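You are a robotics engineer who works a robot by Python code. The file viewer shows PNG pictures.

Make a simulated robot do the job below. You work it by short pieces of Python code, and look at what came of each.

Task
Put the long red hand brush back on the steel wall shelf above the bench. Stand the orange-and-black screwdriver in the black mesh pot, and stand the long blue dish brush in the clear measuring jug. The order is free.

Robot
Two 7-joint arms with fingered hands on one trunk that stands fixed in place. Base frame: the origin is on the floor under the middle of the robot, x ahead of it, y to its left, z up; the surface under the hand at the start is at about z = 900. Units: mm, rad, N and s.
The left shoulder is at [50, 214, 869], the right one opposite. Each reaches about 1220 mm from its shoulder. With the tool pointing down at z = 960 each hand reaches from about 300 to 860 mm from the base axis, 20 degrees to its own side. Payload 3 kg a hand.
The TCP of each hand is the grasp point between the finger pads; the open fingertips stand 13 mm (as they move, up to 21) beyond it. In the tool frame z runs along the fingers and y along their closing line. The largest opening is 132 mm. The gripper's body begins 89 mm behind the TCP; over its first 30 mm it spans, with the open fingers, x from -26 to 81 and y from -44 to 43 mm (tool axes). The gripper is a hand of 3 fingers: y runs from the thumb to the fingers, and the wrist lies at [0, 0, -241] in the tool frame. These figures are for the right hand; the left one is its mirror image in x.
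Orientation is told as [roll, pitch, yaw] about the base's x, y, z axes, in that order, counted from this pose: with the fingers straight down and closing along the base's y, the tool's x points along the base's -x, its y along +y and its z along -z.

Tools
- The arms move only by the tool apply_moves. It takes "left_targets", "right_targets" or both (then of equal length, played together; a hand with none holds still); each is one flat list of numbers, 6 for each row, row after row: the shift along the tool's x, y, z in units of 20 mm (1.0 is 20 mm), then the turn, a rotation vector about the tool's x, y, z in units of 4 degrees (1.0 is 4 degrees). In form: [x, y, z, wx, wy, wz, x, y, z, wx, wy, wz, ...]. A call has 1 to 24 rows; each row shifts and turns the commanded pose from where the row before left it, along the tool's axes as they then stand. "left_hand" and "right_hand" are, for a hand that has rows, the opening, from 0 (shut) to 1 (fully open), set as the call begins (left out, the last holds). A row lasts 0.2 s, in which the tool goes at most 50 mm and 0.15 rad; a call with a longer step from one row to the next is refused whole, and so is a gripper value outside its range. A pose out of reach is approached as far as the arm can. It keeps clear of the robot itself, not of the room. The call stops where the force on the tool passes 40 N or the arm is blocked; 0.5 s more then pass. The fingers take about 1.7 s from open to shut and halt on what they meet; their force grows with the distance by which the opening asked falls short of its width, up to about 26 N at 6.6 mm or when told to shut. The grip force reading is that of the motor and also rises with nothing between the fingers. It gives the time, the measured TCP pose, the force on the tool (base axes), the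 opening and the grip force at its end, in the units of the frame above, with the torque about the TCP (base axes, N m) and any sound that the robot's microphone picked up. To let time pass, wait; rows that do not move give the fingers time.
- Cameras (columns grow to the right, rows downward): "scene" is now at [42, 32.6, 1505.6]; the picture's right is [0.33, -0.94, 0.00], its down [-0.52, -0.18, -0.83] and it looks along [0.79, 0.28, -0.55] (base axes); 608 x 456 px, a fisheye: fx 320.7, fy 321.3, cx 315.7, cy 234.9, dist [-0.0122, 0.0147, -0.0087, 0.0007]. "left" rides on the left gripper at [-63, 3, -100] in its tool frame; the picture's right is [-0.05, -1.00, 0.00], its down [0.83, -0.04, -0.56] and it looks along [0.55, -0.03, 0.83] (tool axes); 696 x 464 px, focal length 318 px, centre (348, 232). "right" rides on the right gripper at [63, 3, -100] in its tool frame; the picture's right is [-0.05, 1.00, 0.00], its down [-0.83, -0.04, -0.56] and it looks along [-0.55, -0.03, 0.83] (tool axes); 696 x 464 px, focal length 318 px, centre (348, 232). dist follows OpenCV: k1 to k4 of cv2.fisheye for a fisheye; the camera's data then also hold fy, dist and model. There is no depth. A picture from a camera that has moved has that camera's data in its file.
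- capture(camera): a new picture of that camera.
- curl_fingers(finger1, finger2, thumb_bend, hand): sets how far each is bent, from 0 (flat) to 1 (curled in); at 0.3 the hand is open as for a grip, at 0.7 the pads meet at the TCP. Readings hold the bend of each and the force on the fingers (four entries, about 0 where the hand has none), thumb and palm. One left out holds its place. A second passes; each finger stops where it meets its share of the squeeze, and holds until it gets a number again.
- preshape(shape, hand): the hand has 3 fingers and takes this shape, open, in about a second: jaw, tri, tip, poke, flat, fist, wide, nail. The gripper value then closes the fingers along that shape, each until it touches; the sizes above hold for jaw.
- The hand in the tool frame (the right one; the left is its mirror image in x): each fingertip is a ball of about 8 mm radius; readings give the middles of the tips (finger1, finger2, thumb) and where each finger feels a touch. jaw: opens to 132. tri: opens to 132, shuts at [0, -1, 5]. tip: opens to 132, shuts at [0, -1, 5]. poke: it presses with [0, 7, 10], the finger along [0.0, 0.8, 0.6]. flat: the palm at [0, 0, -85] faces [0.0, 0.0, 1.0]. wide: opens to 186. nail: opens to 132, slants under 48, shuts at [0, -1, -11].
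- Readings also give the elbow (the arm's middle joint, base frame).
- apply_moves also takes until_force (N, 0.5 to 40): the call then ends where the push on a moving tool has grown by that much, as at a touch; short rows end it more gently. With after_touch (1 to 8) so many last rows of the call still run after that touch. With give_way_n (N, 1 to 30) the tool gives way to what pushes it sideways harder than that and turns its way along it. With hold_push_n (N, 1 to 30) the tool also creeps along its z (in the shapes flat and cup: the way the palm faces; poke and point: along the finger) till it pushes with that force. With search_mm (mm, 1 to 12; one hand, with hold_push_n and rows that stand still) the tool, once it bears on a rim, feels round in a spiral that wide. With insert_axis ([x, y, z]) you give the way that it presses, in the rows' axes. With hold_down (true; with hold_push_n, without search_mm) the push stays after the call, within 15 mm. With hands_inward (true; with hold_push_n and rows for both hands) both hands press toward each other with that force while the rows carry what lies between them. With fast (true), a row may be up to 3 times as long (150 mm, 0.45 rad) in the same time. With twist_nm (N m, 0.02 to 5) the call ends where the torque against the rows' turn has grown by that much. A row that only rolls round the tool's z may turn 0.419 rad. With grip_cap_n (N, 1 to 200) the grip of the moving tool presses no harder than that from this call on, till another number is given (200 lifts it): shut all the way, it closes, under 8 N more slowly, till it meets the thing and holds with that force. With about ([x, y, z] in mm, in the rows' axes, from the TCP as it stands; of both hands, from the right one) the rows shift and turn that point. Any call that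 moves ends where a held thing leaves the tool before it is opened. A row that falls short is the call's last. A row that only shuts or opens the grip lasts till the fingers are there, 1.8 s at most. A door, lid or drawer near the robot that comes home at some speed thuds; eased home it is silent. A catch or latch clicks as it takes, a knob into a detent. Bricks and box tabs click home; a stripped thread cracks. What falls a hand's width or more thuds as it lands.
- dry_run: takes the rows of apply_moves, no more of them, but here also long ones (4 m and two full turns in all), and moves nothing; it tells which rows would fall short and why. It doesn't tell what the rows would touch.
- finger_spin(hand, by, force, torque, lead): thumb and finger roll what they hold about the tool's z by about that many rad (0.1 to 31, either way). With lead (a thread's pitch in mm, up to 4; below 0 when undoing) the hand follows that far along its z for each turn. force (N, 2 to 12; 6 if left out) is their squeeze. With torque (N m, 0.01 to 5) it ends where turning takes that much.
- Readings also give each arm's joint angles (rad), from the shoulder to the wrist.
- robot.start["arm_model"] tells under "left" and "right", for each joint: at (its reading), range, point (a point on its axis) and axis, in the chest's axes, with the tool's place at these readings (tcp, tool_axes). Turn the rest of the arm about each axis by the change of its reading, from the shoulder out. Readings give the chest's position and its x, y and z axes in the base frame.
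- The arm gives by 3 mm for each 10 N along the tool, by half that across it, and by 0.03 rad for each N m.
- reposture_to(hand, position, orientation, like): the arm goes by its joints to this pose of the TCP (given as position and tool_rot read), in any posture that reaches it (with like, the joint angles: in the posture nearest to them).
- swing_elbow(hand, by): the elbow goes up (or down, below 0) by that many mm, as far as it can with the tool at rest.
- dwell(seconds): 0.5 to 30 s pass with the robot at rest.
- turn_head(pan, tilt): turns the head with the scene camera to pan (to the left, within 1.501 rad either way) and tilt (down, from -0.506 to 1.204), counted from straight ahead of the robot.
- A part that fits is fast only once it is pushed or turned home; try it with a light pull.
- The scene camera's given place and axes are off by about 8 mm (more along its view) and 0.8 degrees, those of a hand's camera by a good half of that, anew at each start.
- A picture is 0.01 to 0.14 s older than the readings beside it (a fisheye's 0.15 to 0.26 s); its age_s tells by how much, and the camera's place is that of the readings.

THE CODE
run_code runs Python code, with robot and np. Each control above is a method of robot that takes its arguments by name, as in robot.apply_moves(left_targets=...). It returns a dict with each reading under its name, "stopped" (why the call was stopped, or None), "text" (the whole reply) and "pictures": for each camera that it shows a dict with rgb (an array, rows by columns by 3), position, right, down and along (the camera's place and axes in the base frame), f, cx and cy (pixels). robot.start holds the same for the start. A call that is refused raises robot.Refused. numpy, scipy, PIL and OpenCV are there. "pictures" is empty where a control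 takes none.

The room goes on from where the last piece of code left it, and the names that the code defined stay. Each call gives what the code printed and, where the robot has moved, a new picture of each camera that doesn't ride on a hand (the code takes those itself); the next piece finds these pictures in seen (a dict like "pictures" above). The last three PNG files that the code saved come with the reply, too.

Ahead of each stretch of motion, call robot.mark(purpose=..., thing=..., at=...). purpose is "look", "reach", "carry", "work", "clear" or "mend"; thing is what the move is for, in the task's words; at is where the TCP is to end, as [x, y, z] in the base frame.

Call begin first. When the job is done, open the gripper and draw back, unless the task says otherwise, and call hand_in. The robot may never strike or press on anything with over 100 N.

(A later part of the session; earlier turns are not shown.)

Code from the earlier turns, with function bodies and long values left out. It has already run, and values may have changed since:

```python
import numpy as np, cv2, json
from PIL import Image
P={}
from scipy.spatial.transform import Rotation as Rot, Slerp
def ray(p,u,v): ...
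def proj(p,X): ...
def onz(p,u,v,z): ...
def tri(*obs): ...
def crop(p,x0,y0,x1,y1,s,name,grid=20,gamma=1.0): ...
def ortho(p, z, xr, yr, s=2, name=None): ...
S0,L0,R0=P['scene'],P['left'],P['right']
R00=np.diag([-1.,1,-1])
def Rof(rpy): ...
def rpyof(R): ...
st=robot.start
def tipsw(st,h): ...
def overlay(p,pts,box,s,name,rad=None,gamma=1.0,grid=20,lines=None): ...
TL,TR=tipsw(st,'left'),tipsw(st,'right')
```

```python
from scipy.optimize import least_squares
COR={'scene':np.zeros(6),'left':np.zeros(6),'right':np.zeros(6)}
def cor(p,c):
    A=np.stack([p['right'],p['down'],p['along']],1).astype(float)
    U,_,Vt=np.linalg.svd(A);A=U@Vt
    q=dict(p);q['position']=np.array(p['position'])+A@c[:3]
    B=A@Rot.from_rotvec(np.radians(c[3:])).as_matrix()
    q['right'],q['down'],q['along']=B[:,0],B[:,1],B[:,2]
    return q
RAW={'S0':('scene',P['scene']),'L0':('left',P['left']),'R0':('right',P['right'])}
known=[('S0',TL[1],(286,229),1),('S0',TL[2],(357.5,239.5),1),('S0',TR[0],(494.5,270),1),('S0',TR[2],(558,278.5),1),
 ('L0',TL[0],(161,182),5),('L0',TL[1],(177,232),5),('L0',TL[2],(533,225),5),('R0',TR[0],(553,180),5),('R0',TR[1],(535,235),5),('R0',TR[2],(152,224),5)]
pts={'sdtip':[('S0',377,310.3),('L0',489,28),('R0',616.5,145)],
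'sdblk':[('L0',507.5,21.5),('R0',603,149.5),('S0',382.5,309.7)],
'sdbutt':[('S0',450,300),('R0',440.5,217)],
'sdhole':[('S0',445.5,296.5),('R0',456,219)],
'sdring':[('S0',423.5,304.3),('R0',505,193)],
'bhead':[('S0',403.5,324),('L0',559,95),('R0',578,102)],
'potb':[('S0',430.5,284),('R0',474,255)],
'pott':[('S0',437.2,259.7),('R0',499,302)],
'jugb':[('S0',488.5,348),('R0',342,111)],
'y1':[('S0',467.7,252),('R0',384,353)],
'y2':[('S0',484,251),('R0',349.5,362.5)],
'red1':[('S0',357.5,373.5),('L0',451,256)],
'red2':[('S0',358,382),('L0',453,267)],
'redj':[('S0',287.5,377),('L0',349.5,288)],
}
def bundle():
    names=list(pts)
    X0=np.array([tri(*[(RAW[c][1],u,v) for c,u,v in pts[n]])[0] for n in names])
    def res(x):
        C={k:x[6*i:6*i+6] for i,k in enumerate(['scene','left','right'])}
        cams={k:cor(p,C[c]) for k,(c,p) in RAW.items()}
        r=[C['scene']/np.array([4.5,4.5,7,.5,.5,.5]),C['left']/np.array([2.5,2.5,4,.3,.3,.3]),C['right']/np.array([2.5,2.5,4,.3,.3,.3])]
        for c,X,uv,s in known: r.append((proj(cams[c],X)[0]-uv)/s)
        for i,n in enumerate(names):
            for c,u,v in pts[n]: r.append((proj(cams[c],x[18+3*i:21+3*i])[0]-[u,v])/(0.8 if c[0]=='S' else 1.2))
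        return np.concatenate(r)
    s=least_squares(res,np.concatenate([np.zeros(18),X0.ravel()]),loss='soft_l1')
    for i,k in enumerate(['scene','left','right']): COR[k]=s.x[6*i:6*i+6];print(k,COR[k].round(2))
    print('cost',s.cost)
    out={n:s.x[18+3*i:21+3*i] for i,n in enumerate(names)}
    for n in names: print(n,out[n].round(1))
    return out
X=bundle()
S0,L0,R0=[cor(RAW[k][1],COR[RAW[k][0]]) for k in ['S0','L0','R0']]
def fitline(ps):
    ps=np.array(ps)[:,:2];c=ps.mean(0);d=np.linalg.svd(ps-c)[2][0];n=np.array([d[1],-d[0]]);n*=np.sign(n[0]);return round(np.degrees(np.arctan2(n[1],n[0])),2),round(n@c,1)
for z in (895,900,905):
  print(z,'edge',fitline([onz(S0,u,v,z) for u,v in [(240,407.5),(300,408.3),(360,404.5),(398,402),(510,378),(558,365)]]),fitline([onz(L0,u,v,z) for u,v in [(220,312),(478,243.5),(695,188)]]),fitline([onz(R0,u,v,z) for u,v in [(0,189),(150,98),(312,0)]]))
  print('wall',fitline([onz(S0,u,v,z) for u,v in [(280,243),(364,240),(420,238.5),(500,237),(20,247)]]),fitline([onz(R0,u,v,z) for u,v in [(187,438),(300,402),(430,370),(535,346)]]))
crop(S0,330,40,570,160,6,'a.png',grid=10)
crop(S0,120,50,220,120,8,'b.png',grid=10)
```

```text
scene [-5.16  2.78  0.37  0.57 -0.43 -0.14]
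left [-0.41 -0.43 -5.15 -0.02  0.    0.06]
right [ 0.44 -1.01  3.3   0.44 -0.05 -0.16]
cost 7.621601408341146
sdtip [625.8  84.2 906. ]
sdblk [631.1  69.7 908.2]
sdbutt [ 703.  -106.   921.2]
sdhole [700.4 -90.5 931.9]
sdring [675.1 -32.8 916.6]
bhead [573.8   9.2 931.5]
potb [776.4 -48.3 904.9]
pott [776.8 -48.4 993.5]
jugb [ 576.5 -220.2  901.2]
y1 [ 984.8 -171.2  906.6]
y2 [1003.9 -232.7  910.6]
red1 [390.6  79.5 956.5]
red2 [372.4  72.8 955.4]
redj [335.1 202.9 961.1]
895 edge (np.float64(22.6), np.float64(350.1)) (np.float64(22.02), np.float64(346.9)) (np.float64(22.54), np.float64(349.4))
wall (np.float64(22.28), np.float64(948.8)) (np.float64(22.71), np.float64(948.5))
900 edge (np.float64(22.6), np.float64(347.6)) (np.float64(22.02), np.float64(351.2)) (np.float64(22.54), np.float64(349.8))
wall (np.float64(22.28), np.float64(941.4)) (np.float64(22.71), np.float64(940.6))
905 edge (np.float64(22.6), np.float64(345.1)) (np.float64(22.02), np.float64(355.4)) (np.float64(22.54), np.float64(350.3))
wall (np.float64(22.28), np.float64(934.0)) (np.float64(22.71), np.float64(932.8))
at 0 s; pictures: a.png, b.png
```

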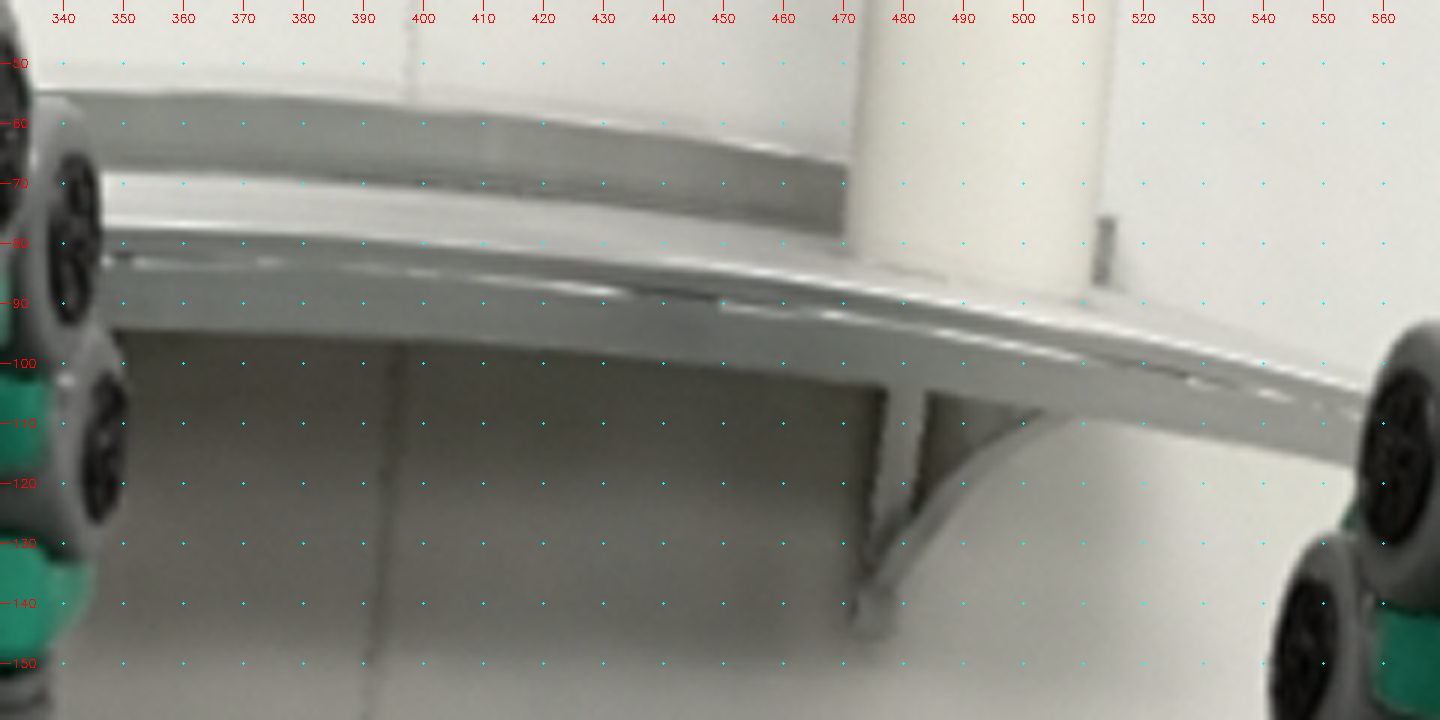

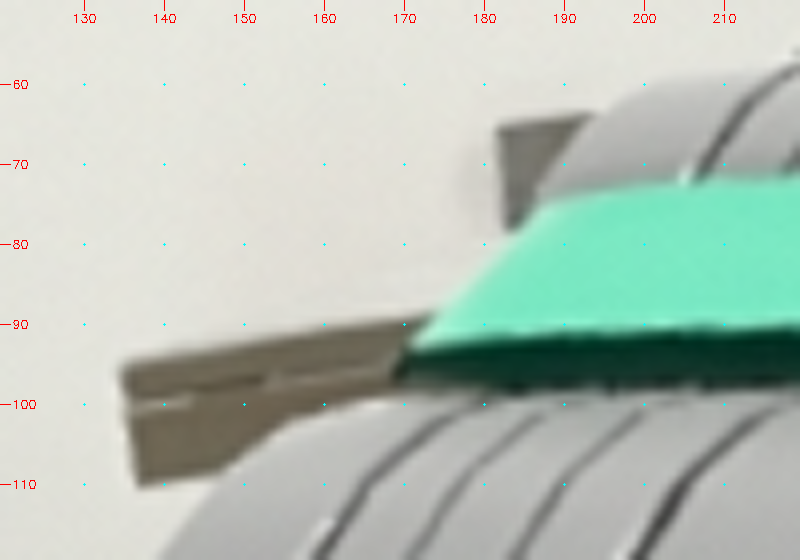

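```python
AB=np.radians(22.4);N=np.array([np.cos(AB),np.sin(AB),0]);T=np.array([-np.sin(AB),np.cos(AB),0]);Z=np.array([0,0,1.])
BM=np.stack([N,T,Z],1)
def B(n,t,z): return n*N+t*T+z*Z
def toB(X): return (np.array(X)@BM).round(1)
def onpl(p,u,v,ax,val):
    o,d=ray(p,u,v);return o+d*(val-o@ax)/(d@ax)
for nm,u,v in [('back top L',181.7,65.3),('back top',350,54.7),('back top',400,57.3),('back top',450,63.5),('back top R',515.3,75.5),('back bot',350,68),('back bot',400,70.5),('back bot',450,76),('back bot R',515,87.5),('bracket',475,146)]:
    print(nm,toB(onpl(S0,u,v,N,940)))
tl=onpl(S0,181.7,65.3,N,940)@T
for nm,u,v in [('front top L',134.5,95.3),('front mid L',135.5,100.5),('front bot L',136.6,110.5)]:
    print(nm,toB(onpl(S0,u,v,T,tl)))
for n in (660,680,700):
  print(n,[toB(onpl(S0,u,v,N,n)) for u,v in [(350,77.5),(350,83),(350,95),(450,85),(450,90),(450,101),(540,101.5),(540,105.5),(540,114.5)]])
print('roll',[toB(onpl(S0,u,v,N,820)) for u,v in [(470.5,80),(511.5,87)]])
for k,v in X.items(): print(k,toB(v))
print('red end',[toB(onz(L0,247,311.5,z)) for z in (955,960,965,970)])
print('red corners',[toB(onz(L0,u,v,956)) for u,v in [(329,282),(349,293),(451,256),(453,268),(400,264),(400,282.5)]])
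print('scene corners',[toB(onz(S0,u,v,956)) for u,v in [(276.5,382.5),(277,372),(357.5,373.5),(358,382),(320,383),(320,372.5)]])
print('left hand',toB(st['left_position']),toB(st['right_position']), toB([50,214,869]),toB([50,-214,869]))
```

```text
back top L [ 940.   350.1 1493.2]
back top [ 940.  -110.  1495.1]
back top [ 940.  -248.7 1496.9]
back top [ 940.  -401.3 1496.7]
back top R [ 940.  -639.8 1498.6]
back bot [ 940.  -110.7 1457.7]
back bot [ 940.  -250.7 1458.9]
back bot [ 940.  -404.8 1459.3]
back bot R [ 940.  -644.9 1459.6]
bracket [ 940.  -524.7 1248.9]
front top L [ 647.4  350.1 1453.6]
front mid L [ 648.5  350.1 1442.5]
front bot L [ 646.7  350.1 1421.9]
660 [array([ 660. ,  -70.2, 1453.6]), array([ 660. ,  -70.4, 1442.9]), array([ 660. ,  -71. , 1419.5]), array([ 660. , -273.2, 1454.5]), array([ 660. , -274.4, 1444.2]), array([ 660. , -277. , 1421.3]), array([ 660. , -516.9, 1454.3]), array([ 660. , -519. , 1444.9]), array([ 660. , -524.2, 1423.7])]
680 [array([ 680. ,  -73.1, 1452. ]), array([ 680. ,  -73.4, 1441. ]), array([ 680. ,  -74. , 1416.8]), array([ 680. , -282.8, 1452.9]), array([ 680. , -284. , 1442.3]), array([ 680. , -286.8, 1418.6]), array([ 680. , -534.4, 1452.7]), array([ 680. , -536.7, 1443. ]), array([ 680. , -542. , 1421.1])]
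700 [array([ 700. ,  -76. , 1450.4]), array([ 700. ,  -76.3, 1439. ]), array([ 700. ,  -76.9, 1414. ]), array([ 700. , -292.4, 1451.3]), array([ 700. , -293.6, 1440.3]), array([ 700. , -296.5, 1416. ]), array([ 700. , -552. , 1451.1]), array([ 700. , -554.3, 1441.1]), array([ 700. , -559.9, 1418.4])]
roll [array([ 820. , -408.1, 1462.8]), array([ 820. , -542.8, 1464.7])]
sdtip [ 610.7 -160.6  906. ]
sdblk [ 610.  -176.   908.2]
sdbutt [ 609.6 -365.9  921.2]
sdhole [ 613.1 -350.5  931.9]
sdring [ 611.7 -287.6  916.6]
bhead [ 534.  -210.1  931.5]
potb [ 699.4 -340.5  904.9]
pott [ 699.8 -340.8  993.5]
jugb [ 449.1 -423.3  901.2]
y1 [ 845.2 -533.5  906.6]
y2 [ 839.4 -597.7  910.6]
red1 [391.4 -75.3 956.5]
red2 [372.  -74.6 955.4]
redj [387.1  59.9 961.1]
red end [array([387.4, 211.7, 955. ]), array([391.8, 207.7, 960. ]), array([396.2, 203.7, 965. ]), array([400.7, 199.7, 970. ])]
red corners [array([401.4,  82.4, 956. ]), array([374. ,  64.4, 956. ]), array([391.1, -74.7, 956. ]), array([371. , -73.9, 956. ]), array([399.8, -12.4, 956. ]), array([369.5,  -4.6, 956. ])]
scene corners [array([377.7,  82.2, 956. ]), array([402.6,  82. , 956. ]), array([391.7, -76.4, 956. ]), array([371.6, -74.9, 956. ]), array([374.5,  -1.6, 956. ]), array([399.2,  -2.8, 956. ])]
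left hand [ 598.3  -15.1 1158.1] [ 435.8 -410.1 1158.6] [127.8 178.8 869. ] [ -35.3 -216.9  869. ]
at 0 s; pictures: none, as the robot has not moved
```

```python
LL=75.8
def rx(a): c,s=np.cos(a),np.sin(a);return np.array([[1,0,0],[0,c,-s],[0,s,c]])
def ry(a): c,s=np.cos(a),np.sin(a);return np.array([[c,0,s],[0,1,0],[-s,0,c]])
def rz(a): c,s=np.cos(a),np.sin(a);return np.array([[c,-s,0],[s,c,0],[0,0,1]])
QR=np.array(st['arm_model']['left']['range'])
def fk(h,q,jac=False):
    sg=1 if h=='left' else -1
    p=np.array([50,213.8*sg,867.8]);R=np.eye(3);pts=[p.copy()];ax=[]
    seq=[(0,2,sg,85),(1,1,1,LL),(1,1,1,LL),(1,1,1,LL),(2,0,-sg,LL),(2,0,-sg,LL),(3,1,1,LL),(3,1,1,LL),(3,1,1,LL),(3,1,1,LL),(4,2,-sg,65.4),(5,1,1,LL),(5,1,1,LL),(5,1,1,60),(6,2,-sg,181.3)]
    for j,a,s,l in seq:
        ax.append((j,p.copy(),R[:,a]*s))
        R=R@(rx,ry,rz)[a](s*q[j]);p=p+R[:,2]*l;pts.append(p.copy())
    R=R@rz(np.pi/2)
    if jac:
        J=np.zeros((6,7))
        for j,o,a in ax: J[:3,j]+=np.cross(a,p-o);J[3:,j]+=a
        return p,R,np.array(pts),J
    return p,R,np.array(pts)
for h in ('left','right'):
    p,R,pp=fk(h,st['arm_model'][h]['at']);print(p.round(1),R.round(3),pp[9].round())
```

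```text
[ 559.2  213.8 1158.1] [[-1.     0.    -0.001]
 [ 0.     1.     0.   ]
 [ 0.001  0.    -1.   ]] [ 309.  210. 1466.]
[ 559.3 -213.9 1158.4] [[-1.  0.  0.]
 [ 0.  1.  0.]
 [-0.  0. -1.]] [ 309. -214. 1466.]
at 0 s; pictures: none, as the robot has not moved
```

```python
MULT=np.array([1,3,2,4,1,3,1.])
def ik(h,p,R,q0,it=60,mar=0.0):
    q=np.array(q0,float);lo=QR[:,0]+mar/MULT;hi=QR[:,1]-mar/MULT
    for i in range(it):
        pp,RR,_,J=fk(h,q,True)
        e=np.concatenate([(p-pp)/300,Rot.from_matrix(R@RR.T).as_rotvec()])
        if np.linalg.norm(e)<1e-4: break
        J[:3]/=300;W=np.ones(7)
        for k in range(3):
            Jw=J*W;dq=W*(Jw.T@np.linalg.solve(Jw@Jw.T+1e-3*np.eye(6),e*min(1,0.4/np.linalg.norm(e))))
            bad=((q>=hi-1e-6)&(dq>0))|((q<=lo+1e-6)&(dq<0))
            if not bad.any(): break
            W[bad]=0
        q=np.clip(q+dq,lo,hi)
    pp,RR,_=fk(h,q)
    return q,np.linalg.norm(p-pp),np.degrees(np.linalg.norm(Rot.from_matrix(R@RR.T).as_rotvec()))
def Rzy(z,y):
    z=np.array(z,float);z/=np.linalg.norm(z);y=np.array(y,float);y-=z*(y@z);y/=np.linalg.norm(y);return np.stack([np.cross(y,z),y,z],1)
def rot(ax,deg): return Rot.from_rotvec(np.array(ax,float)/np.linalg.norm(ax)*np.radians(deg)).as_matrix()
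q0={h:np.array(st['arm_model'][h]['at']) for h in ('left','right')}
def bestik(h,p,R,n=6,mar=0.05):
    rng=np.random.default_rng(0);best=None
    for i in range(n):
        s=q0[h].copy()
        if i: s=s+rng.normal(size=7)*np.array([.4,.15,.2,.15,.8,.3,1.5]);s=np.clip(s,QR[:,0],QR[:,1])
        q,e,a=ik(h,p,R,s,mar=mar)
        if best is None or e+5*a<best[1]+5*best[2]-0.5: best=(q,e,a)
        if e<1 and a<0.3: break
    return best
# shelf reach against tilt
for n in (700,730,760):
  for tilt in (20,30,40,50,60):
    z=-Z*np.cos(np.radians(tilt))+N*np.sin(np.radians(tilt))
    q,e,a=bestik('left',B(n,150,1500),Rzy(z,T),3)
    print(n,tilt,q.round(2),round(e),round(a,1))
```

```text
700 20 [-2.41 -0.11  0.12 -0.05 -2.81  0.66  1.62] 61 14.6
700 30 [ 0.45  0.16 -0.07  0.13  0.1   0.66  1.62] 250 20.8
700 40 [ 0.3   0.13  0.    0.   -0.07  0.66  1.61] 9 2.0
700 50 [ 0.25  0.06  0.01  0.12 -0.12  0.53  1.64] 0 0.0
700 60 [ 0.27 -0.    0.01  0.24 -0.12  0.38  1.67] 0 0.0
730 20 [-2.41 -0.13  0.11 -0.02 -2.77  0.66  1.64] 66 15.2
730 30 [ 0.13  0.18  0.11  0.12 -0.19  0.66  1.64] 286 24.0
730 40 [ 0.51  0.16 -0.09  0.02  0.12  0.66  1.62] 102 9.0
730 50 [ 0.25  0.1   0.02  0.08 -0.13  0.55  1.62] 0 0.0
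730 60 [ 0.27  0.03  0.01  0.21 -0.12  0.39  1.66] 0 0.0
760 20 [ 0.94  0.15 -0.31  0.18  0.6   0.66  1.55] 408 30.1
760 30 [-2.41 -0.17  0.12  0.03 -2.81  0.66  1.68] 48 10.4
760 40 [ 0.63  0.18 -0.14  0.02  0.23  0.66  1.65] 153 13.6
760 50 [ 0.24  0.15  0.02  0.02 -0.13  0.58  1.6 ] 0 0.0
760 60 [ 0.27  0.06  0.01  0.18 -0.13  0.4   1.65] 0 0.0
at 0 s; pictures: none, as the robot has not moved
```

```python
def cur(h):
    return np.array(last[h+'_position'],float),Rof(last[h+'_tool_rot'])
last=robot.start
def rowsof(p0,R0_,poses):
    out=[]
    for p,R in poses:
        out+=list(R0_.T@(p-p0)/20)+list(np.degrees(Rot.from_matrix(R0_.T@R).as_rotvec())/4);p0,R0_=p,R
    return [float(x) for x in out]
def dry(h,poses):
    try:
        r=robot.dry_run(**{h+'_targets':rowsof(*cur(h),poses)});return r['text']
    except robot.Refused as e: return 'REF '+str(e)
for tilt in (30,50,70):
  for az in (0,-30,-60,-90,-120,60,90):
    d=rot(Z,az)@N
    z=-Z*np.cos(np.radians(tilt))+d*np.sin(np.radians(tilt))
    y=np.cross(z,T);y*=np.sign(y@N) if abs(y@N)>1e-6 else 1
    out=[]
    for s in (1,-1):
        q,e,a=bestik('left',B(388,60,950),Rzy(z,s*y),4);out.append((q.round(2).tolist(),round(e),round(a,1)))
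    print(tilt,az,out[0],out[1][1:])
```

```text
30 0 ([-0.42, -0.1, -0.06, 0.63, 2.81, -0.25, -2.1], 61, np.float64(10.6)) (61, np.float64(10.6))
30 -30 ([0.06, -0.12, -0.05, 0.63, 0.3, 0.23, 0.03], 69, np.float64(12.2)) (69, np.float64(12.2))
30 -60 ([0.45, -0.07, 0.32, 0.63, 2.81, -0.26, -2.95], 53, np.float64(9.2)) (53, np.float64(9.2))
30 -90 ([0.52, -0.06, -0.4, 0.63, 1.26, 0.5, -0.99], 28, np.float64(2.2)) (28, np.float64(2.2))
30 -120 ([0.41, 0.0, 0.44, 0.6, -0.47, 0.36, 0.46], 0, np.float64(0.0)) (0, np.float64(0.0))
30 60 ([-0.58, -0.01, -0.2, 0.62, -0.09, 0.3, 1.04], 0, np.float64(0.0)) (0, np.float64(0.0))
30 90 ([-0.41, 0.03, -0.11, 0.56, -0.15, 0.39, 0.86], 0, np.float64(0.0)) (0, np.float64(0.0))
50 0 ([-0.36, -0.11, -0.6, 0.63, -2.01, -0.32, 2.95], 114, np.float64(21.6)) (100, np.float64(18.0))
50 -30 ([-2.41, -0.4, -0.25, 0.63, 2.69, -0.66, -1.14], 170, np.float64(15.4)) (170, np.float64(15.4))
50 -60 ([2.41, -0.17, 0.6, 0.63, 2.81, -0.66, 1.93], 260, np.float64(8.0)) (266, np.float64(53.8))
50 -90 ([0.86, 0.02, 0.12, 0.63, 0.73, 0.3, -1.26], 93, np.float64(20.2)) (25, np.float64(3.0))
50 -120 ([0.53, 0.07, 0.59, 0.57, -0.48, 0.42, 0.44], 0, np.float64(0.0)) (0, np.float64(0.0))
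50 60 ([-0.79, 0.06, -0.37, 0.62, 0.04, 0.34, 1.29], 0, np.float64(0.0)) (0, np.float64(0.0))
50 90 ([-0.48, 0.11, -0.23, 0.52, -0.1, 0.47, 0.92], 0, np.float64(0.0)) (0, np.float64(0.0))
70 0 ([-1.35, 0.08, 0.37, 0.63, -1.33, 0.66, 2.95], 115, np.float64(21.3)) (115, np.float64(21.2))
70 -30 ([0.6, -0.12, 0.6, 0.63, 2.2, -0.27, -2.95], 169, np.float64(32.2)) (164, np.float64(30.9))
70 -60 ([1.19, 0.09, -0.38, 0.63, 1.33, 0.66, -2.48], 88, np.float64(16.2)) (88, np.float64(16.2))
70 -90 ([1.0, 0.1, -0.4, 0.63, 1.28, 0.66, -1.62], 16, np.float64(2.8)) (16, np.float64(2.8))
70 -120 ([0.57, 0.16, 0.6, 0.54, -0.29, 0.47, 0.48], 0, np.float64(0.0)) (0, np.float64(0.0))
70 60 ([-0.86, 0.15, -0.53, 0.6, 0.19, 0.39, 1.64], 0, np.float64(0.0)) (0, np.float64(0.0))
70 90 ([-0.48, 0.19, -0.33, 0.48, -0.07, 0.54, 0.96], 0, np.float64(0.0)) (0, np.float64(0.0))
at 0 s; pictures: none, as the robot has not moved
```

```python
def zdir(tilt,az):
    return -Z*np.cos(np.radians(tilt))+(rot(Z,az)@N)*np.sin(np.radians(tilt))
def Rh(tilt,az,roll=0):
    z=zdir(tilt,az);return Rzy(z,rot(Z,az)@T)@rz(np.radians(roll))
qs=np.array([0.25,0.06,0.01,0.12,-0.12,0.53,1.64])
for tilt in (50,55,60,65):
  for az in (0,20,30,45,60,75):
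    best=None
    for n in range(680,860,15):
        t=179+241*np.sin(np.radians(tilt))*np.sin(np.radians(az))*0.0
        ok=False
        for t in (100,179,240):
            q,e,a=ik('left',B(n,t,1505),Rh(tilt,az),qs+[0,0,0,0,np.radians(az),0,0],mar=0.08,it=80)
            if e<1 and a<.3: best=(n,t,q.round(2).tolist());ok=True;break
        if not ok: break
    print(tilt,az,best)
print()
for h in ('left','right'):
 for tg in (30,100):
  for tilt in (50,60,65):
   for az in (0,20,45,60,75,90):
    z=zdir(tilt,az);y=np.cross(z,T);y*=np.sign(y@N)
    q,e,a=bestik(h,B(388,tg,950),Rzy(z,y),3,mar=0.08)
    if e<1: print(h,tg,tilt,az,q.round(2))
```

```text
50 0 (770, 179, [0.27, 0.2, 0.04, -0.08, -0.1, 0.65, 1.54])
50 20 (755, 240, [0.48, 0.19, -0.06, -0.06, -0.19, 0.65, 1.78])
50 30 (725, 240, [0.57, 0.16, -0.12, -0.03, -0.21, 0.65, 1.95])
50 45 None
50 60 None
50 75 None
55 0 (815, 179, [0.26, 0.2, 0.05, -0.03, -0.11, 0.57, 1.54])
55 20 (800, 240, [0.58, 0.21, -0.09, -0.06, -0.14, 0.61, 1.82])
55 30 (770, 179, [0.15, 0.21, -0.05, -0.05, -0.62, 0.63, 1.95])
55 45 (725, 240, [0.32, 0.19, -0.1, -0.02, -0.66, 0.65, 2.11])
55 60 None
55 75 None
60 0 (845, 100, [0.25, 0.19, -0.02, 0.01, -0.12, 0.5, 1.68])
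60 20 (845, 240, [0.53, 0.24, -0.09, -0.07, -0.21, 0.57, 1.82])
60 30 (815, 240, [0.62, 0.22, -0.16, -0.07, -0.29, 0.6, 1.99])
60 45 (770, 240, [0.29, 0.23, -0.1, -0.06, -0.76, 0.64, 2.08])
60 60 (695, 240, [-0.13, 0.2, 0.01, 0.01, -1.24, 0.65, 2.26])
60 75 None
65 0 (845, 100, [0.26, 0.13, -0.02, 0.11, -0.13, 0.39, 1.72])
65 20 (845, 100, [0.46, 0.23, -0.19, -0.06, -0.32, 0.56, 2.05])
65 30 (845, 179, [0.4, 0.24, -0.14, -0.06, -0.51, 0.57, 2.05])
65 45 (800, 240, [0.48, 0.23, -0.18, -0.05, -0.66, 0.61, 2.16])
65 60 (695, 240, [0.68, 0.14, -0.29, 0.02, -0.53, 0.65, 2.39])
65 75 None

left 30 50 60 [-0.77  0.08 -0.38  0.59  0.06  0.36  1.29]
left 30 50 75 [-0.61  0.1  -0.32  0.54  0.    0.43  1.13]
left 30 50 90 [-0.49  0.13 -0.24  0.5  -0.06  0.49  0.93]
left 30 60 45 [-1.02  0.07  0.29  0.63 -1.17  0.57  2.57]
left 30 60 60 [-0.8   0.12 -0.46  0.58  0.12  0.39  1.45]
left 30 60 75 [-0.61  0.14 -0.4   0.52  0.04  0.47  1.24]
left 30 60 90 [-0.49  0.17 -0.29  0.47 -0.05  0.53  0.95]
left 30 65 45 [-1.06  0.1   0.1   0.63 -0.95  0.49  2.58]
left 30 65 60 [-0.81  0.14 -0.51  0.57  0.16  0.41  1.54]
left 30 65 75 [-0.6   0.16 -0.44  0.51  0.07  0.49  1.32]
left 30 65 90 [-0.48  0.19 -0.31  0.46 -0.05  0.55  0.96]
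left 100 50 75 [-0.61  0.07 -0.3   0.6  -0.06  0.37  1.12]
left 100 50 90 [-0.46  0.09 -0.22  0.56 -0.14  0.44  0.91]
left 100 60 75 [-0.65  0.11 -0.37  0.59 -0.    0.4   1.24]
left 100 60 90 [-0.48  0.14 -0.27  0.54 -0.12  0.47  0.94]
left 100 65 60 [-0.86  0.08  0.41  0.63 -1.22  0.65  2.58]
left 100 65 75 [-0.66  0.14 -0.41  0.58  0.03  0.41  1.31]
left 100 65 90 [-0.48  0.16 -0.29  0.53 -0.11  0.49  0.95]
right 30 50 75 [-0.44  0.07  0.33  0.62  0.68  0.12 -0.93]
right 30 50 90 [-0.45  0.11  0.18  0.56  0.79  0.27 -0.68]
right 30 60 90 [-0.39  0.14  0.28  0.57  0.74  0.27 -0.82]
right 30 65 90 [-0.36  0.15  0.33  0.57  0.72  0.27 -0.88]
right 100 50 0 [-1.4   0.08 -0.55  0.61  1.06  0.07  0.44]
right 100 50 75 [-0.65  0.08  0.36  0.61  0.77  0.07 -0.91]
right 100 50 90 [-0.62  0.11  0.18  0.55  0.9   0.23 -0.65]
right 100 60 90 [-0.57  0.14  0.31  0.56  0.85  0.23 -0.82]
right 100 65 90 [-0.54  0.15  0.36  0.57  0.82  0.23 -0.9 ]
at 0 s; pictures: none, as the robot has not moved
```

```python
def circ(c,r,n=48): return np.array([c+r*(np.cos(a)*N+np.sin(a)*T) for a in np.linspace(0,2*np.pi,n)])
def fitcirc(obs,x0):
    def res(x):
        r=[]
        for p,uvs in obs:
            for u,v in uvs:
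                X_=onz(p,u,v,x[2]);r.append(np.hypot(X_@N-x[0],X_@T-x[1])-x[3])
        return r
    s=least_squares(res,x0);return s.x.round(1),np.round(s.fun,1)
print('jug rim',fitcirc([(R0,[(424,150),(419,125),(405,98),(380,76),(345,66),(418,178),(403,205),(375,225),(340,231.5),(310,229)]),(S0,[(486,304),(489,295),(497,290),(505,289.7),(490,315),(500,322),(512,326),(523,325.5),(531,318)])],[449,-423,1045,55]))
print('jug base',fitcirc([(R0,[(297,112),(387,112),(342,157),(342,65.5),(310,144),(374,144)]),(S0,[(471.5,344),(486,333),(505.5,352),(492,363)])],[449,-423,903,45]))
print('pot rim',fitcirc([(R0,[(464.5,308),(470,293),(485,282),(505,278),(490,326),(510,323),(473,322),(525,315)]),(S0,[(423.5,257),(434,250.5),(446,254),(450.7,262),(441,268.7),(429,265.5)])],[700,-341,995,38]))
print('pot base',fitcirc([(R0,[(444.5,260),(452,243),(478,231.5),(498,238),(503,250),(470,278.5),(452,273)]),(S0,[(417,282),(432,293.5),(443.5,287),(428,274.5)])],[700,-341,903,38]))
# blue handle centre line: pair points by t
def line_tri(pa,ua,pb,ub,ts):
    def cut(p,uvs,t):
        uvs=np.array(uvs,float);return uvs
    for t in ts:
        def res(x):
            r=[]
            for p,uvs in ((pa,ua),(pb,ub)):
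                uvs=np.array(uvs,float);uv=proj(p,B(x[0],t,x[1]))[0];r.append(uv[1]-np.interp(uv[0],uvs[:,0],uvs[:,1]))
            return r
        print(t,least_squares(res,[530,925]).x.round(1))
bl=[(565,94.5),(580,89.5),(600,84.3),(620,77.7),(640,70),(660,62),(680,53),(695,45.5)]
br=[(363,183.5),(400,170),(426,160),(460,150.5),(480,144.5),(500,138),(520,130.5),(540,121),(560,112)]
bs=[(410,323),(420,322.5),(430,322),(440,322.3),(450,323),(460,323.3),(470,323.3),(478,322.7)]
line_tri(L0,bl,R0,br,[-235,-250,-265,-280,-295,-310])
line_tri(S0,bs,R0,br,[-265,-300,-350,-400,-440])
print('blue end',[toB(onz(R0,363,184,z)) for z in (903,908,912)], 'head tip',toB(onz(R0,600,95,932)),toB(onz(L0,537,100,932)))
print('neck width',[toB(onz(R0,u,v,930)) for u,v in [(520,122),(524,137),(500,129.5),(504,144.5)]])
print('sd',[toB(onz(R0,u,v,916)) for u,v in [(440.5,217),(453,202),(462,224),(478,191),(486,215.5),(501,184.5),(508,202),(516,176.5),(522,198),(530,184)]])
print('red side',[toB(onpl(S0,u,v,N,371)) for u,v in [(320,383),(320,388.5),(320,402)]],[toB(onpl(L0,u,v,N,402)) for u,v in [(400,264),(400,257.5),(398,233)]])
```

```text
jug rim (array([ 452.6, -423.8, 1041.3,   59.2]), array([-0.1, -0.4,  0.4,  1.4,  1.4, -1. ,  0.1,  0.4,  0.1,  2.9, -0.7,
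       -2.6, -0.7,  0.1,  3.2, -0.1, -1.5, -1.4, -1.6]))
jug base (array([ 452.5, -425.7,  899.2,   48.3]), array([-0.4,  1.1, -0.5, -1. ,  0.2,  0.8, -1.3, -0.2,  0.4,  0.9]))
pot rim (array([ 700.6, -340.5,  994.4,   40.5]), array([-0.6,  0.2, -0.1, -2.3, -0.5,  0.2, -0. ,  0.5, -1.6, -0. ,  1.4,
       -0.9,  1.9,  1.8]))
pot base (array([ 702.4, -341.3,  903.3,   40.9]), array([-0.8, -0.2,  0.2, -0.5, -0.9,  1.1, -1.2, -0.5,  1.6, -0. ,  1.1]))
-235 [533.8 935.6]
-250 [533.6 937.2]
-265 [534.1 937.9]
-280 [534.4 936.5]
-295 [534.3 933.9]
-310 [534.4 930.2]
-265 [541.4 922.8]
-300 [540.3 919.5]
-350 [536.7 912.1]
-400 [538.5 901. ]
-440 [535.9 899. ]
blue end [array([ 536., -437.,  903.]), array([ 533.8, -436.3,  908. ]), array([ 532. , -435.6,  912. ])] head tip [ 535.1 -191.   932. ] [ 537.  -189.7  932. ]
neck width [array([ 529.4, -263.2,  930. ]), array([ 546.7, -261.8,  930. ]), array([ 528.4, -282.7,  930. ]), array([ 545.8, -281.9,  930. ])]
sd [array([ 612.4, -365.8,  916. ]), array([ 598.4, -346.2,  916. ]), array([ 634. , -344.2,  916. ]), array([ 596.6, -315.6,  916. ]), array([ 634.4, -314.2,  916. ]), array([ 599.7, -289.4,  916. ]), array([ 626.8, -286.1,  916. ]), array([ 596.9, -271.9,  916. ]), array([ 628.4, -270. ,  916. ]), array([ 613.5, -258.7,  916. ])]
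red side [array([371. ,  -1.3, 961.9]), array([371. ,  -1.5, 940. ]), array([371. ,  -2. , 880.3])] [array([402. , -12.6, 958.6]), array([402. , -14.3, 946.3]), array([402. , -19. , 892.8])]
at 0 s; pictures: none, as the robot has not moved
```

```python
from scipy.interpolate import CubicSpline, PchipInterpolator
from scipy.spatial.transform import RotationSpline
def path(p0,R0_,wps,v=38,w=0.12,n=None,ease=(1,1)):
    ps=np.array([p0]+[x[0] for x in wps],float);Rs=Rot.from_matrix(np.array([R0_]+[x[1] for x in wps]))
    d=[max(np.linalg.norm(ps[i+1]-ps[i])/v,(Rs[i+1]*Rs[i].inv()).magnitude()/w,1e-3) for i in range(len(wps))]
    s=np.concatenate([[0],np.cumsum(d)])
    ss=np.linspace(0,s[-1],400)
    if len(wps)==1:
        fp=lambda x:ps[0]+np.outer(np.atleast_1d(x)/s[-1],ps[1]-ps[0]);fr=Slerp(s,Rs)
    else:
        g=PchipInterpolator(s,ps@BM);fp=lambda x:g(np.atleast_1d(x))@BM.T
        rv=[np.zeros(3)]+[ (Rs[i]*Rs[0].inv()).as_rotvec() for i in range(1,len(ps))]
        gr=PchipInterpolator(s,np.array(rv)@BM);fr=lambda x:Rot.from_rotvec(gr(np.atleast_1d(x))@BM.T)*Rs[0]
    pp=fp(ss);rr=fr(ss)
    c=np.concatenate([[0],np.cumsum(np.maximum(np.linalg.norm(np.diff(pp,axis=0),axis=1)/v,(rr[1:]*rr[:-1].inv()).magnitude()/w)+1e-9)])
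    if n is None: n=max(2,int(np.ceil(c[-1]+0.9*ease[0]+1.2*ease[1])))
    sp=np.ones(n)
    for i in range(n):
        if ease[0]: sp[i]=min(sp[i],(i+1)/2.7)
        if ease[1]: sp[i]=min(sp[i],(n-i)/3.3)
    u=np.interp(np.cumsum(sp)/sp.sum()*c[-1],c,ss);u[-1]=s[-1]
    return list(zip(fp(u),fr(u).as_matrix()))
def boxd(X,lo,hi):
    X=np.array(X)@BM;return np.linalg.norm(np.maximum(np.maximum(np.array(lo)-X,X-np.array(hi)),0),axis=-1)
RADS=np.array([70,70,68,66,64,62,60,58,56,52,48,46,45,44,40,0])
def sim(h,poses,q=None,other=None,show=True):
    q=np.array(last[h+'_joint angles'] if q is None else q);o='right' if h=='left' else 'left'
    po=fk(o,last[o+'_joint angles'] if other is None else other)[2]
    for i,(p,R) in enumerate(poses):
        q,e,a=ik(h,p,R,q);pts=fk(h,q)[2]
        ds=(boxd(pts,[648,-645,1420],[940,350,1457])-RADS)[:-1]
        da=(np.linalg.norm(pts[2:,None]-po[None,2:],axis=-1)-RADS[2:,None]-RADS[None,2:]).min()
        if show: print(i,toB(p).round().tolist(),q.round(2).tolist(),'err',round(e),round(a,1),'shelf',round(ds.min()),ds.argmin(),'arm',round(da))
    return q
def rep(r,hs=('left','right')):
    print('t',r['t'],'stopped',r['stopped'])
    for h in hs:
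        R=Rof(r[h+'_tool_rot'])
        print(h,'B',toB(r[h+'_position']),'z',(R[:,2]@BM).round(3),'y',(R[:,1]@BM).round(3),'F',r[h+'_force'],'M',r[h+'_torque'],'w',r[h+'_gripper_width'],'gf',r[h+'_gripper_force'])
        print('  ff',r[h+'_finger forces'],'tips',r[h+'_fingertips'],'q',r[h+'_joint angles'])
    ex=[l for l in r['text'].split('\n') if not l.startswith(('left_','right_','chest','head','t:')) or 'touch' in l]
    print(ex)
def go(left=None,right=None,**kw):
    global last
    a={}
    if left is not None: a['left_targets']=rowsof(*cur('left'),left)
    if right is not None: a['right_targets']=rowsof(*cur('right'),right)
    last=robot.apply_moves(**a,**kw)
    rep(last,[h for h,x in (('left',left),('right',right)) if x is not None]);return last
def cap(c,name=None,s=2,gamma=1.0):
    p=robot.capture(camera=c)['pictures'][c]
    if name: crop(p,0,0,p['rgb'].shape[1],p['rgb'].shape[0],s,name,grid=40,gamma=gamma)
    return p
Rsd=Rzy(zdir(7,0),N)
pre=B(612,-300,918)-85*Rsd[:,2]
pl=path(*cur('left'),[(B(592,-150,1100),Slerp([0,1],Rot.from_matrix([cur('left')[1],Rsd]))(0.6).as_matrix()),(B(600,-280,1030),Rsd),(pre,Rsd)])
q=sim('left',pl)
print(dry('left',pl))
q=sim('left',[(B(612,-300,925),Rsd)],q)
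for az in (-90,-60,-45):
    sim('left',path(B(612,-300,925),Rsd,[(B(620,-310,1060),Rh(40,-90,0)@rz(0)),(B(720,-380,1140),Rh(70,az))],n=4),q)
```

```text
0 [597.0, -21.0, 1156.0] [0.02, 0.1, -0.02, 0.27, 0.04, 0.58, 1.53] err 0 0.0 shelf 12 13 arm 292
1 [596.0, -34.0, 1152.0] [-0.01, 0.1, -0.02, 0.27, 0.03, 0.58, 1.47] err 0 0.0 shelf 17 13 arm 292
2 [594.0, -54.0, 1144.0] [-0.04, 0.11, -0.03, 0.28, 0.03, 0.57, 1.39] err 0 0.0 shelf 25 13 arm 291
3 [593.0, -75.0, 1135.0] [-0.08, 0.11, -0.03, 0.28, 0.03, 0.56, 1.32] err 0 0.0 shelf 33 13 arm 277
4 [592.0, -98.0, 1125.0] [-0.11, 0.12, -0.04, 0.28, 0.03, 0.54, 1.25] err 0 0.0 shelf 42 13 arm 255
5 [592.0, -122.0, 1113.0] [-0.15, 0.13, -0.04, 0.28, 0.03, 0.53, 1.17] err 0 0.0 shelf 52 13 arm 233
6 [592.0, -147.0, 1101.0] [-0.18, 0.14, -0.05, 0.28, 0.04, 0.52, 1.1] err 0 0.0 shelf 63 13 arm 209
7 [592.0, -172.0, 1090.0] [-0.21, 0.15, -0.05, 0.27, 0.03, 0.52, 1.03] err 0 0.0 shelf 69 12 arm 186
8 [594.0, -197.0, 1079.0] [-0.24, 0.16, -0.06, 0.26, 0.03, 0.51, 0.95] err 0 0.0 shelf 73 12 arm 165
9 [596.0, -224.0, 1066.0] [-0.27, 0.18, -0.06, 0.25, 0.03, 0.5, 0.87] err 0 0.0 shelf 78 12 arm 144
10 [598.0, -255.0, 1049.0] [-0.29, 0.2, -0.07, 0.24, 0.03, 0.5, 0.81] err 0 0.0 shelf 86 12 arm 121
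11 [600.0, -281.0, 1029.0] [-0.31, 0.22, -0.08, 0.23, 0.04, 0.49, 0.8] err 0 0.0 shelf 96 12 arm 101
12 [601.0, -294.0, 1012.0] [-0.31, 0.23, -0.09, 0.23, 0.04, 0.48, 0.82] err 0 0.0 shelf 106 12 arm 93
13 [602.0, -300.0, 1002.0] [-0.32, 0.24, -0.09, 0.23, 0.05, 0.48, 0.83] err 0 0.0 shelf 112 12 arm 90
every row is in reach
left fingertips at the last pose, as now bent (base frame): [[744.0, -31.0, 1007.0], [735.0, -9.0, 1007.0], [602.0, -77.0, 990.0]]
0 [612.0, -300.0, 925.0] [-0.31, 0.26, -0.09, 0.26, 0.04, 0.41, 0.83] err 0 0.0 shelf 152 11 arm 113
0 [613.0, -301.0, 972.0] [-0.34, 0.22, 0.01, 0.29, 0.12, 0.38, 0.68] err 0 0.0 shelf 114 11 arm 162
1 [620.0, -309.0, 1056.0] [-0.42, 0.16, 0.24, 0.33, 0.21, 0.32, 0.41] err 0 0.0 shelf 82 11 arm 234
2 [675.0, -349.0, 1116.0] [-0.61, 0.18, 0.44, 0.26, 0.33, 0.33, 0.16] err 0 0.0 shelf 89 11 arm 251
3 [720.0, -380.0, 1140.0] [-0.78, 0.24, 0.52, 0.15, 0.51, 0.39, 0.07] err 0 0.0 shelf 115 11 arm 230
0 [613.0, -301.0, 977.0] [-0.35, 0.22, 0.03, 0.29, 0.13, 0.38, 0.64] err 0 0.0 shelf 107 11 arm 174
1 [626.0, -315.0, 1076.0] [-0.44, 0.15, 0.29, 0.34, 0.23, 0.29, 0.35] err 0 0.0 shelf 85 11 arm 228
2 [685.0, -356.0, 1126.0] [-0.55, 0.13, 0.4, 0.37, 0.3, 0.13, 0.34] err 0 0.0 shelf 120 11 arm 234
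3 [720.0, -380.0, 1140.0] [-0.66, 0.13, 0.45, 0.36, 0.34, 0.03, 0.34] err 0 0.0 shelf 143 11 arm 220
0 [613.0, -302.0, 984.0] [-0.35, 0.21, 0.05, 0.3, 0.14, 0.37, 0.61] err 0 0.0 shelf 103 11 arm 182
1 [636.0, -322.0, 1093.0] [-0.45, 0.14, 0.32, 0.35, 0.24, 0.25, 0.36] err 0 0.0 shelf 94 11 arm 228
2 [691.0, -360.0, 1132.0] [-0.53, 0.12, 0.33, 0.41, 0.35, 0.02, 0.51] err 0 0.0 shelf 145 12 arm 206
3 [720.0, -380.0, 1140.0] [-0.57, 0.14, 0.25, 0.42, 0.5, -0.09, 0.64] err 0 0.0 shelf 170 12 arm 172
at 0 s; pictures: scene
```

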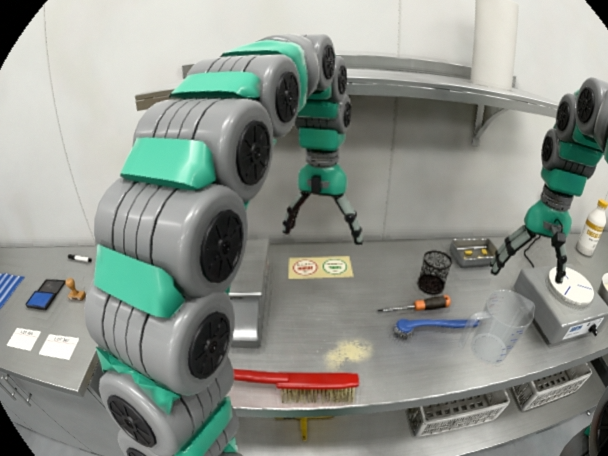

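```python
robot.mark(purpose='reach',thing='orange-and-black screwdriver',at=B(612,-300,924).round().tolist())
r=go(left=pl,left_hand=0.45)
L1r=cap('left');L1=cor(L1r,COR['left'])
overlay(L1,[B(610,-160,906),B(613,-366,918),B(613,-259,917),B(613,-300,918)],(0,0,696,464),2,'a.png',gamma=0.7,grid=40,lines=[circ(B(701,-341,994.5),40.5),circ(B(701,-341,903),40.5)])
```

```text
t 3.2 stopped None
left B [ 601.3 -300.5 1001.7] z [ 0.121 -0.001 -0.993] y [0.993 0.002 0.121] F [1.1, -0.8, 0.9] M [-0.01, -0.01, -0.05] w 58.8 gf 0.1
  ff [0.0, 0.1, 0.0, 0.1, 0.1, 0.1] tips [[-12.3, 37.8, 4.6], [11.7, 38.0, 5.5], [0.6, -38.9, 4.3]] q [-0.302, 0.236, -0.101, 0.227, 0.063, 0.478, 0.826]
["left joints allow a turn about the tool's z of: [3.84, -2.094]"]
at 3 s; pictures: scene, a.png
```

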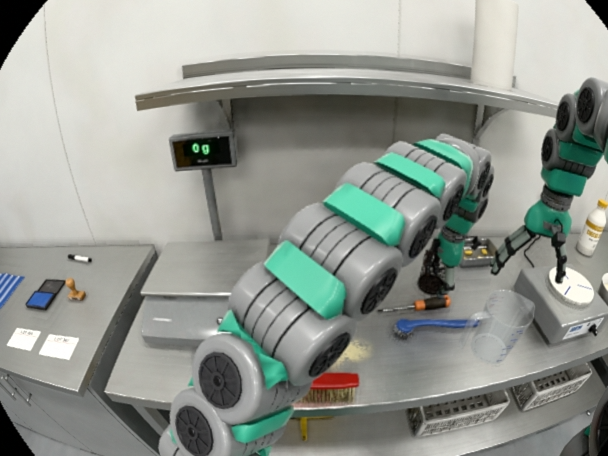

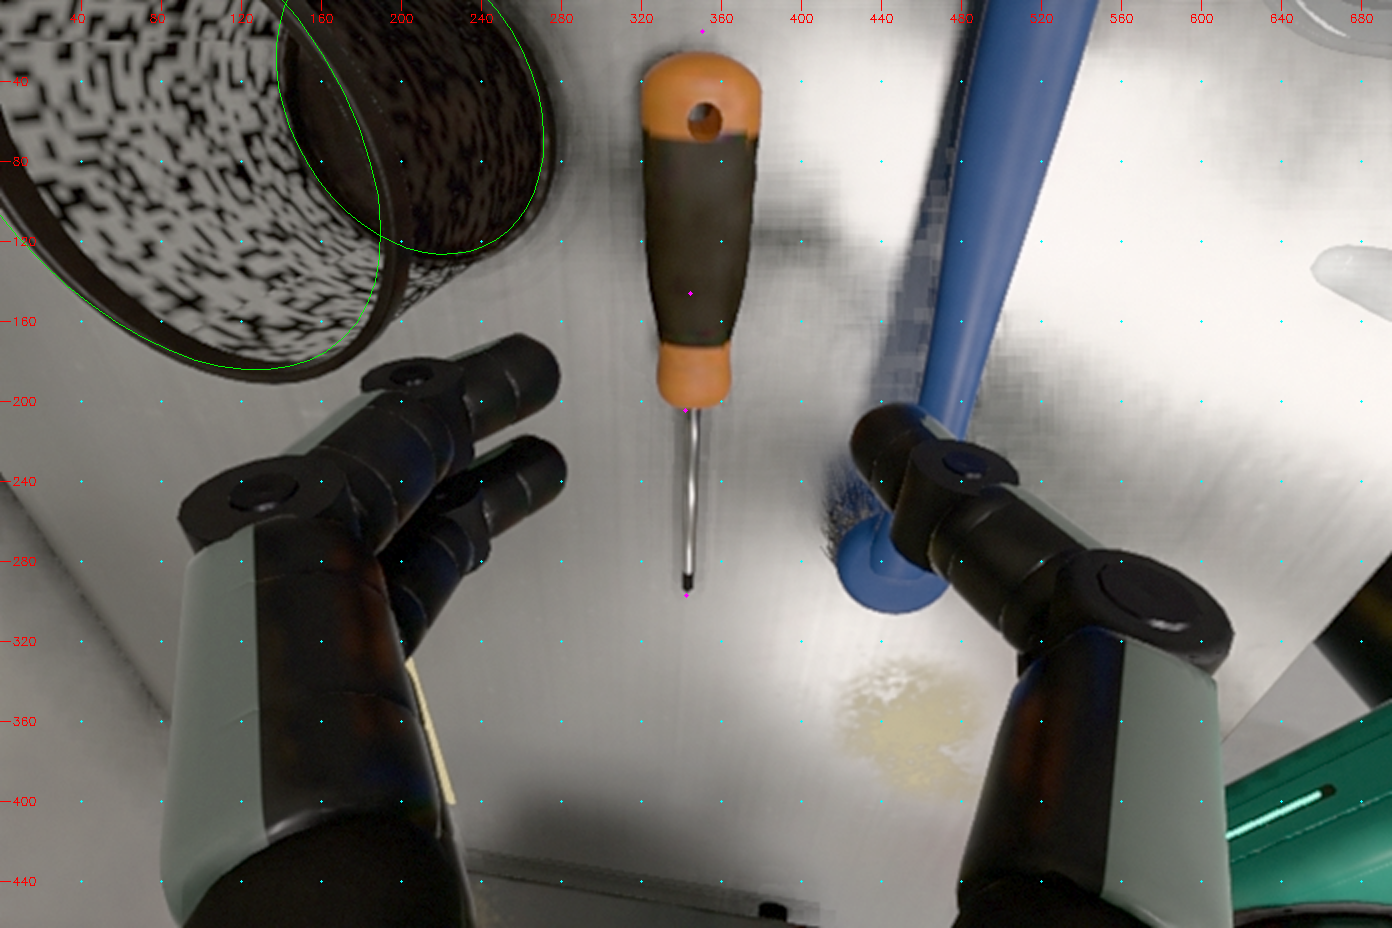

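```python
RAW['L1']=('left',L1r);S1r=seen['scene']
pts['sdtip'].append(('L1',343,294.5));pts['sdblk'].append(('L1',343.7,285.5));pts['sdhole'].append(('L1',351.5,59.5))
pts['bhead'].append(('L1',447,280))
X=bundle()
S0,L0,R0,L1=[cor(RAW[k][1],COR[RAW[k][0]]) for k in ['S0','L0','R0','L1']];S1=cor(S1r,COR['scene'])
for k,v in X.items(): print(k,toB(v))
p,R=cur('left')
for u,v in [(131,247),(88,260),(205,187),(180,192),(573,297),(615,320)]:
    for xx in (-21,-9):
        Xw=onpl(L1,u,v,R[:,0],R[:,0]@p+xx);print((u,v),(R.T@(Xw-p)).round(1),end='; ')
    print()
print('sd',[toB(onz(L1,u,v,915)).tolist() for u,v in [(350,26),(320,50),(380,50),(322,115),(375,115),(329,172),(365,172),(346,203)]])
print('pot rim',fitcirc([(L1,[(0,105),(40,150),(90,183),(140,191),(180,175),(203,135),(198,80),(170,30),(150,2)]),(R0,[(464,308),(470,292),(485,281.5),(505,277.5),(490,327.5),(510,324),(472.5,322.5),(525,316)]),(S0,[(423,257),(434,250),(446,253.7),(451.2,262),(441,269.3),(429,266)])],[700,-341,995,38]))
print('pot base',fitcirc([(L1,[(277,75),(270,35),(250,0),(265,112)]),(R0,[(444.5,260),(452,243),(478,231.5),(498,238),(503,250),(470,278.5),(452,273)]),(S0,[(417,282),(432,293.5),(443.5,287),(428,274.5)])],[700,-341,903,38]))
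crop(S1,120,40,540,130,3.5,'a.png',grid=20)
```

```text
scene [-5.85  2.08  0.24  0.48 -0.38 -0.14]
left [-0.51 -0.3  -6.03 -0.09 -0.03  0.1 ]
right [ 0.58 -1.14  3.84  0.48 -0.09 -0.28]
cost 11.369527724314464
sdtip [625.5  83.6 905. ]
sdblk [630.7  69.4 908.3]
sdbutt [ 702.4 -106.4  921.1]
sdhole [696.5 -90.  935.8]
sdring [674.6 -33.2 916.2]
bhead [573.5   8.1 929.6]
potb [775.5 -48.7 904.8]
pott [775.9 -48.8 993.4]
jugb [ 576.5 -220.6  900.8]
y1 [ 981.5 -171.2  908. ]
y2 [ 999.5 -232.3  912.8]
red1 [389.9  79.4 956.8]
red2 [371.6  72.8 955.8]
redj [334.4 203.  961.6]
sdtip [ 610.2 -161.   905. ]
sdblk [ 609.5 -176.2  908.3]
sdbutt [ 608.9 -366.   921.1]
sdhole [ 609.7 -348.6  935.8]
sdring [ 611.1 -287.8  916.2]
bhead [ 533.3 -211.1  929.6]
potb [ 698.4 -340.6  904.8]
pott [ 698.7 -340.8  993.4]
jugb [ 448.9 -423.6  900.8]
y1 [ 842.2 -532.3  908. ]
y2 [ 835.6 -595.6  912.8]
red1 [390.8 -75.1 956.8]
red2 [371.3 -74.3 955.8]
redj [386.5  60.3 961.6]
(131, 247) [-21.   47.3 -51.5]; (131, 247) [ -9.   59.8 -36.1]; 
(88, 260) [-21.   53.2 -56.3]; (88, 260) [ -9.   67.3 -42.3]; 
(205, 187) [-21.   42.6 -21.6]; (205, 187) [-9.  53.7  2.1]; 
(180, 192) [-21.   48.2 -25.3]; (180, 192) [-9.  60.9 -2.8]; 
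(573, 297) [-21.  -43.7 -61.9]; (573, 297) [ -9.  -56.6 -49.4]; 
(615, 320) [-21.  -48.2 -67.4]; (615, 320) [ -9.  -62.3 -56.5]; 
sd [[613.5, -361.6, 915.0], [629.1, -350.0, 915.0], [597.1, -351.8, 915.0], [627.8, -316.3, 915.0], [596.5, -318.9, 915.0], [623.0, -280.6, 915.0], [599.4, -283.0, 915.0], [610.7, -258.9, 915.0]]
pot rim (array([ 698.3, -339.6,  995.6,   41.9]), array([-0.4,  0.3,  1. , -0.3, -0.4,  0.9,  1.1, -0.7, -0.6, -0.6,  0.3,
       -0.6, -3.3,  0.6, -0.3,  0. , -0.9, -1.8,  0.9,  1.1, -0.9,  2.8,
        2.1]))
pot base (array([ 698.2, -341. ,  906.1,   40.8]), array([ 1.1,  0.5,  0.6,  1.7, -0.7, -0.7, -1. , -1.8, -2. ,  1.4, -0.7,
        0.7,  1.5, -1.5,  0.8]))
at 3 s; pictures: a.png
```

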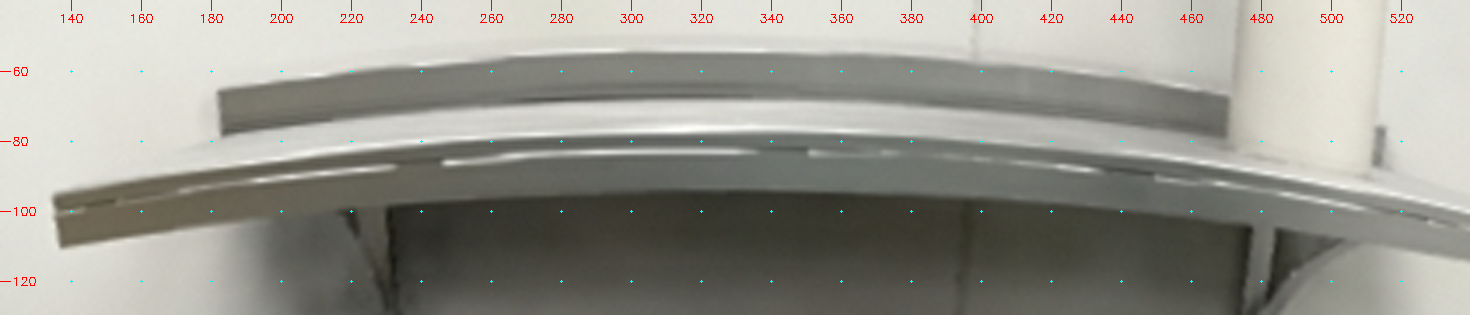

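```python
g=B(610,-298,920)
robot.mark(purpose='reach',thing='orange-and-black screwdriver',at=g.round().tolist())
r=go(left=path(*cur('left'),[(g,Rsd)],v=25),left_hand=0.36)
L2r=cap('left','a.png',gamma=0.7)
```

```text
t 4.7 stopped None
left B [ 610.7 -298.   920.5] z [ 0.119 -0.001 -0.993] y [0.993 0.002 0.119] F [-0.5, 0.0, 0.4] M [0.0, -0.02, -0.01] w 47.6 gf 0.0
  ff [0.0, 0.1, 0.0, 0.0, 0.0, 0.1] tips [[-11.6, 31.9, 4.7], [11.7, 31.1, 4.7], [-0.2, -32.9, 3.6]] q [-0.297, 0.255, -0.106, 0.267, 0.066, 0.405, 0.822]
["left joints allow a turn about the tool's z of: [3.84, -2.094]"]
at 5 s; pictures: scene, a.png
```

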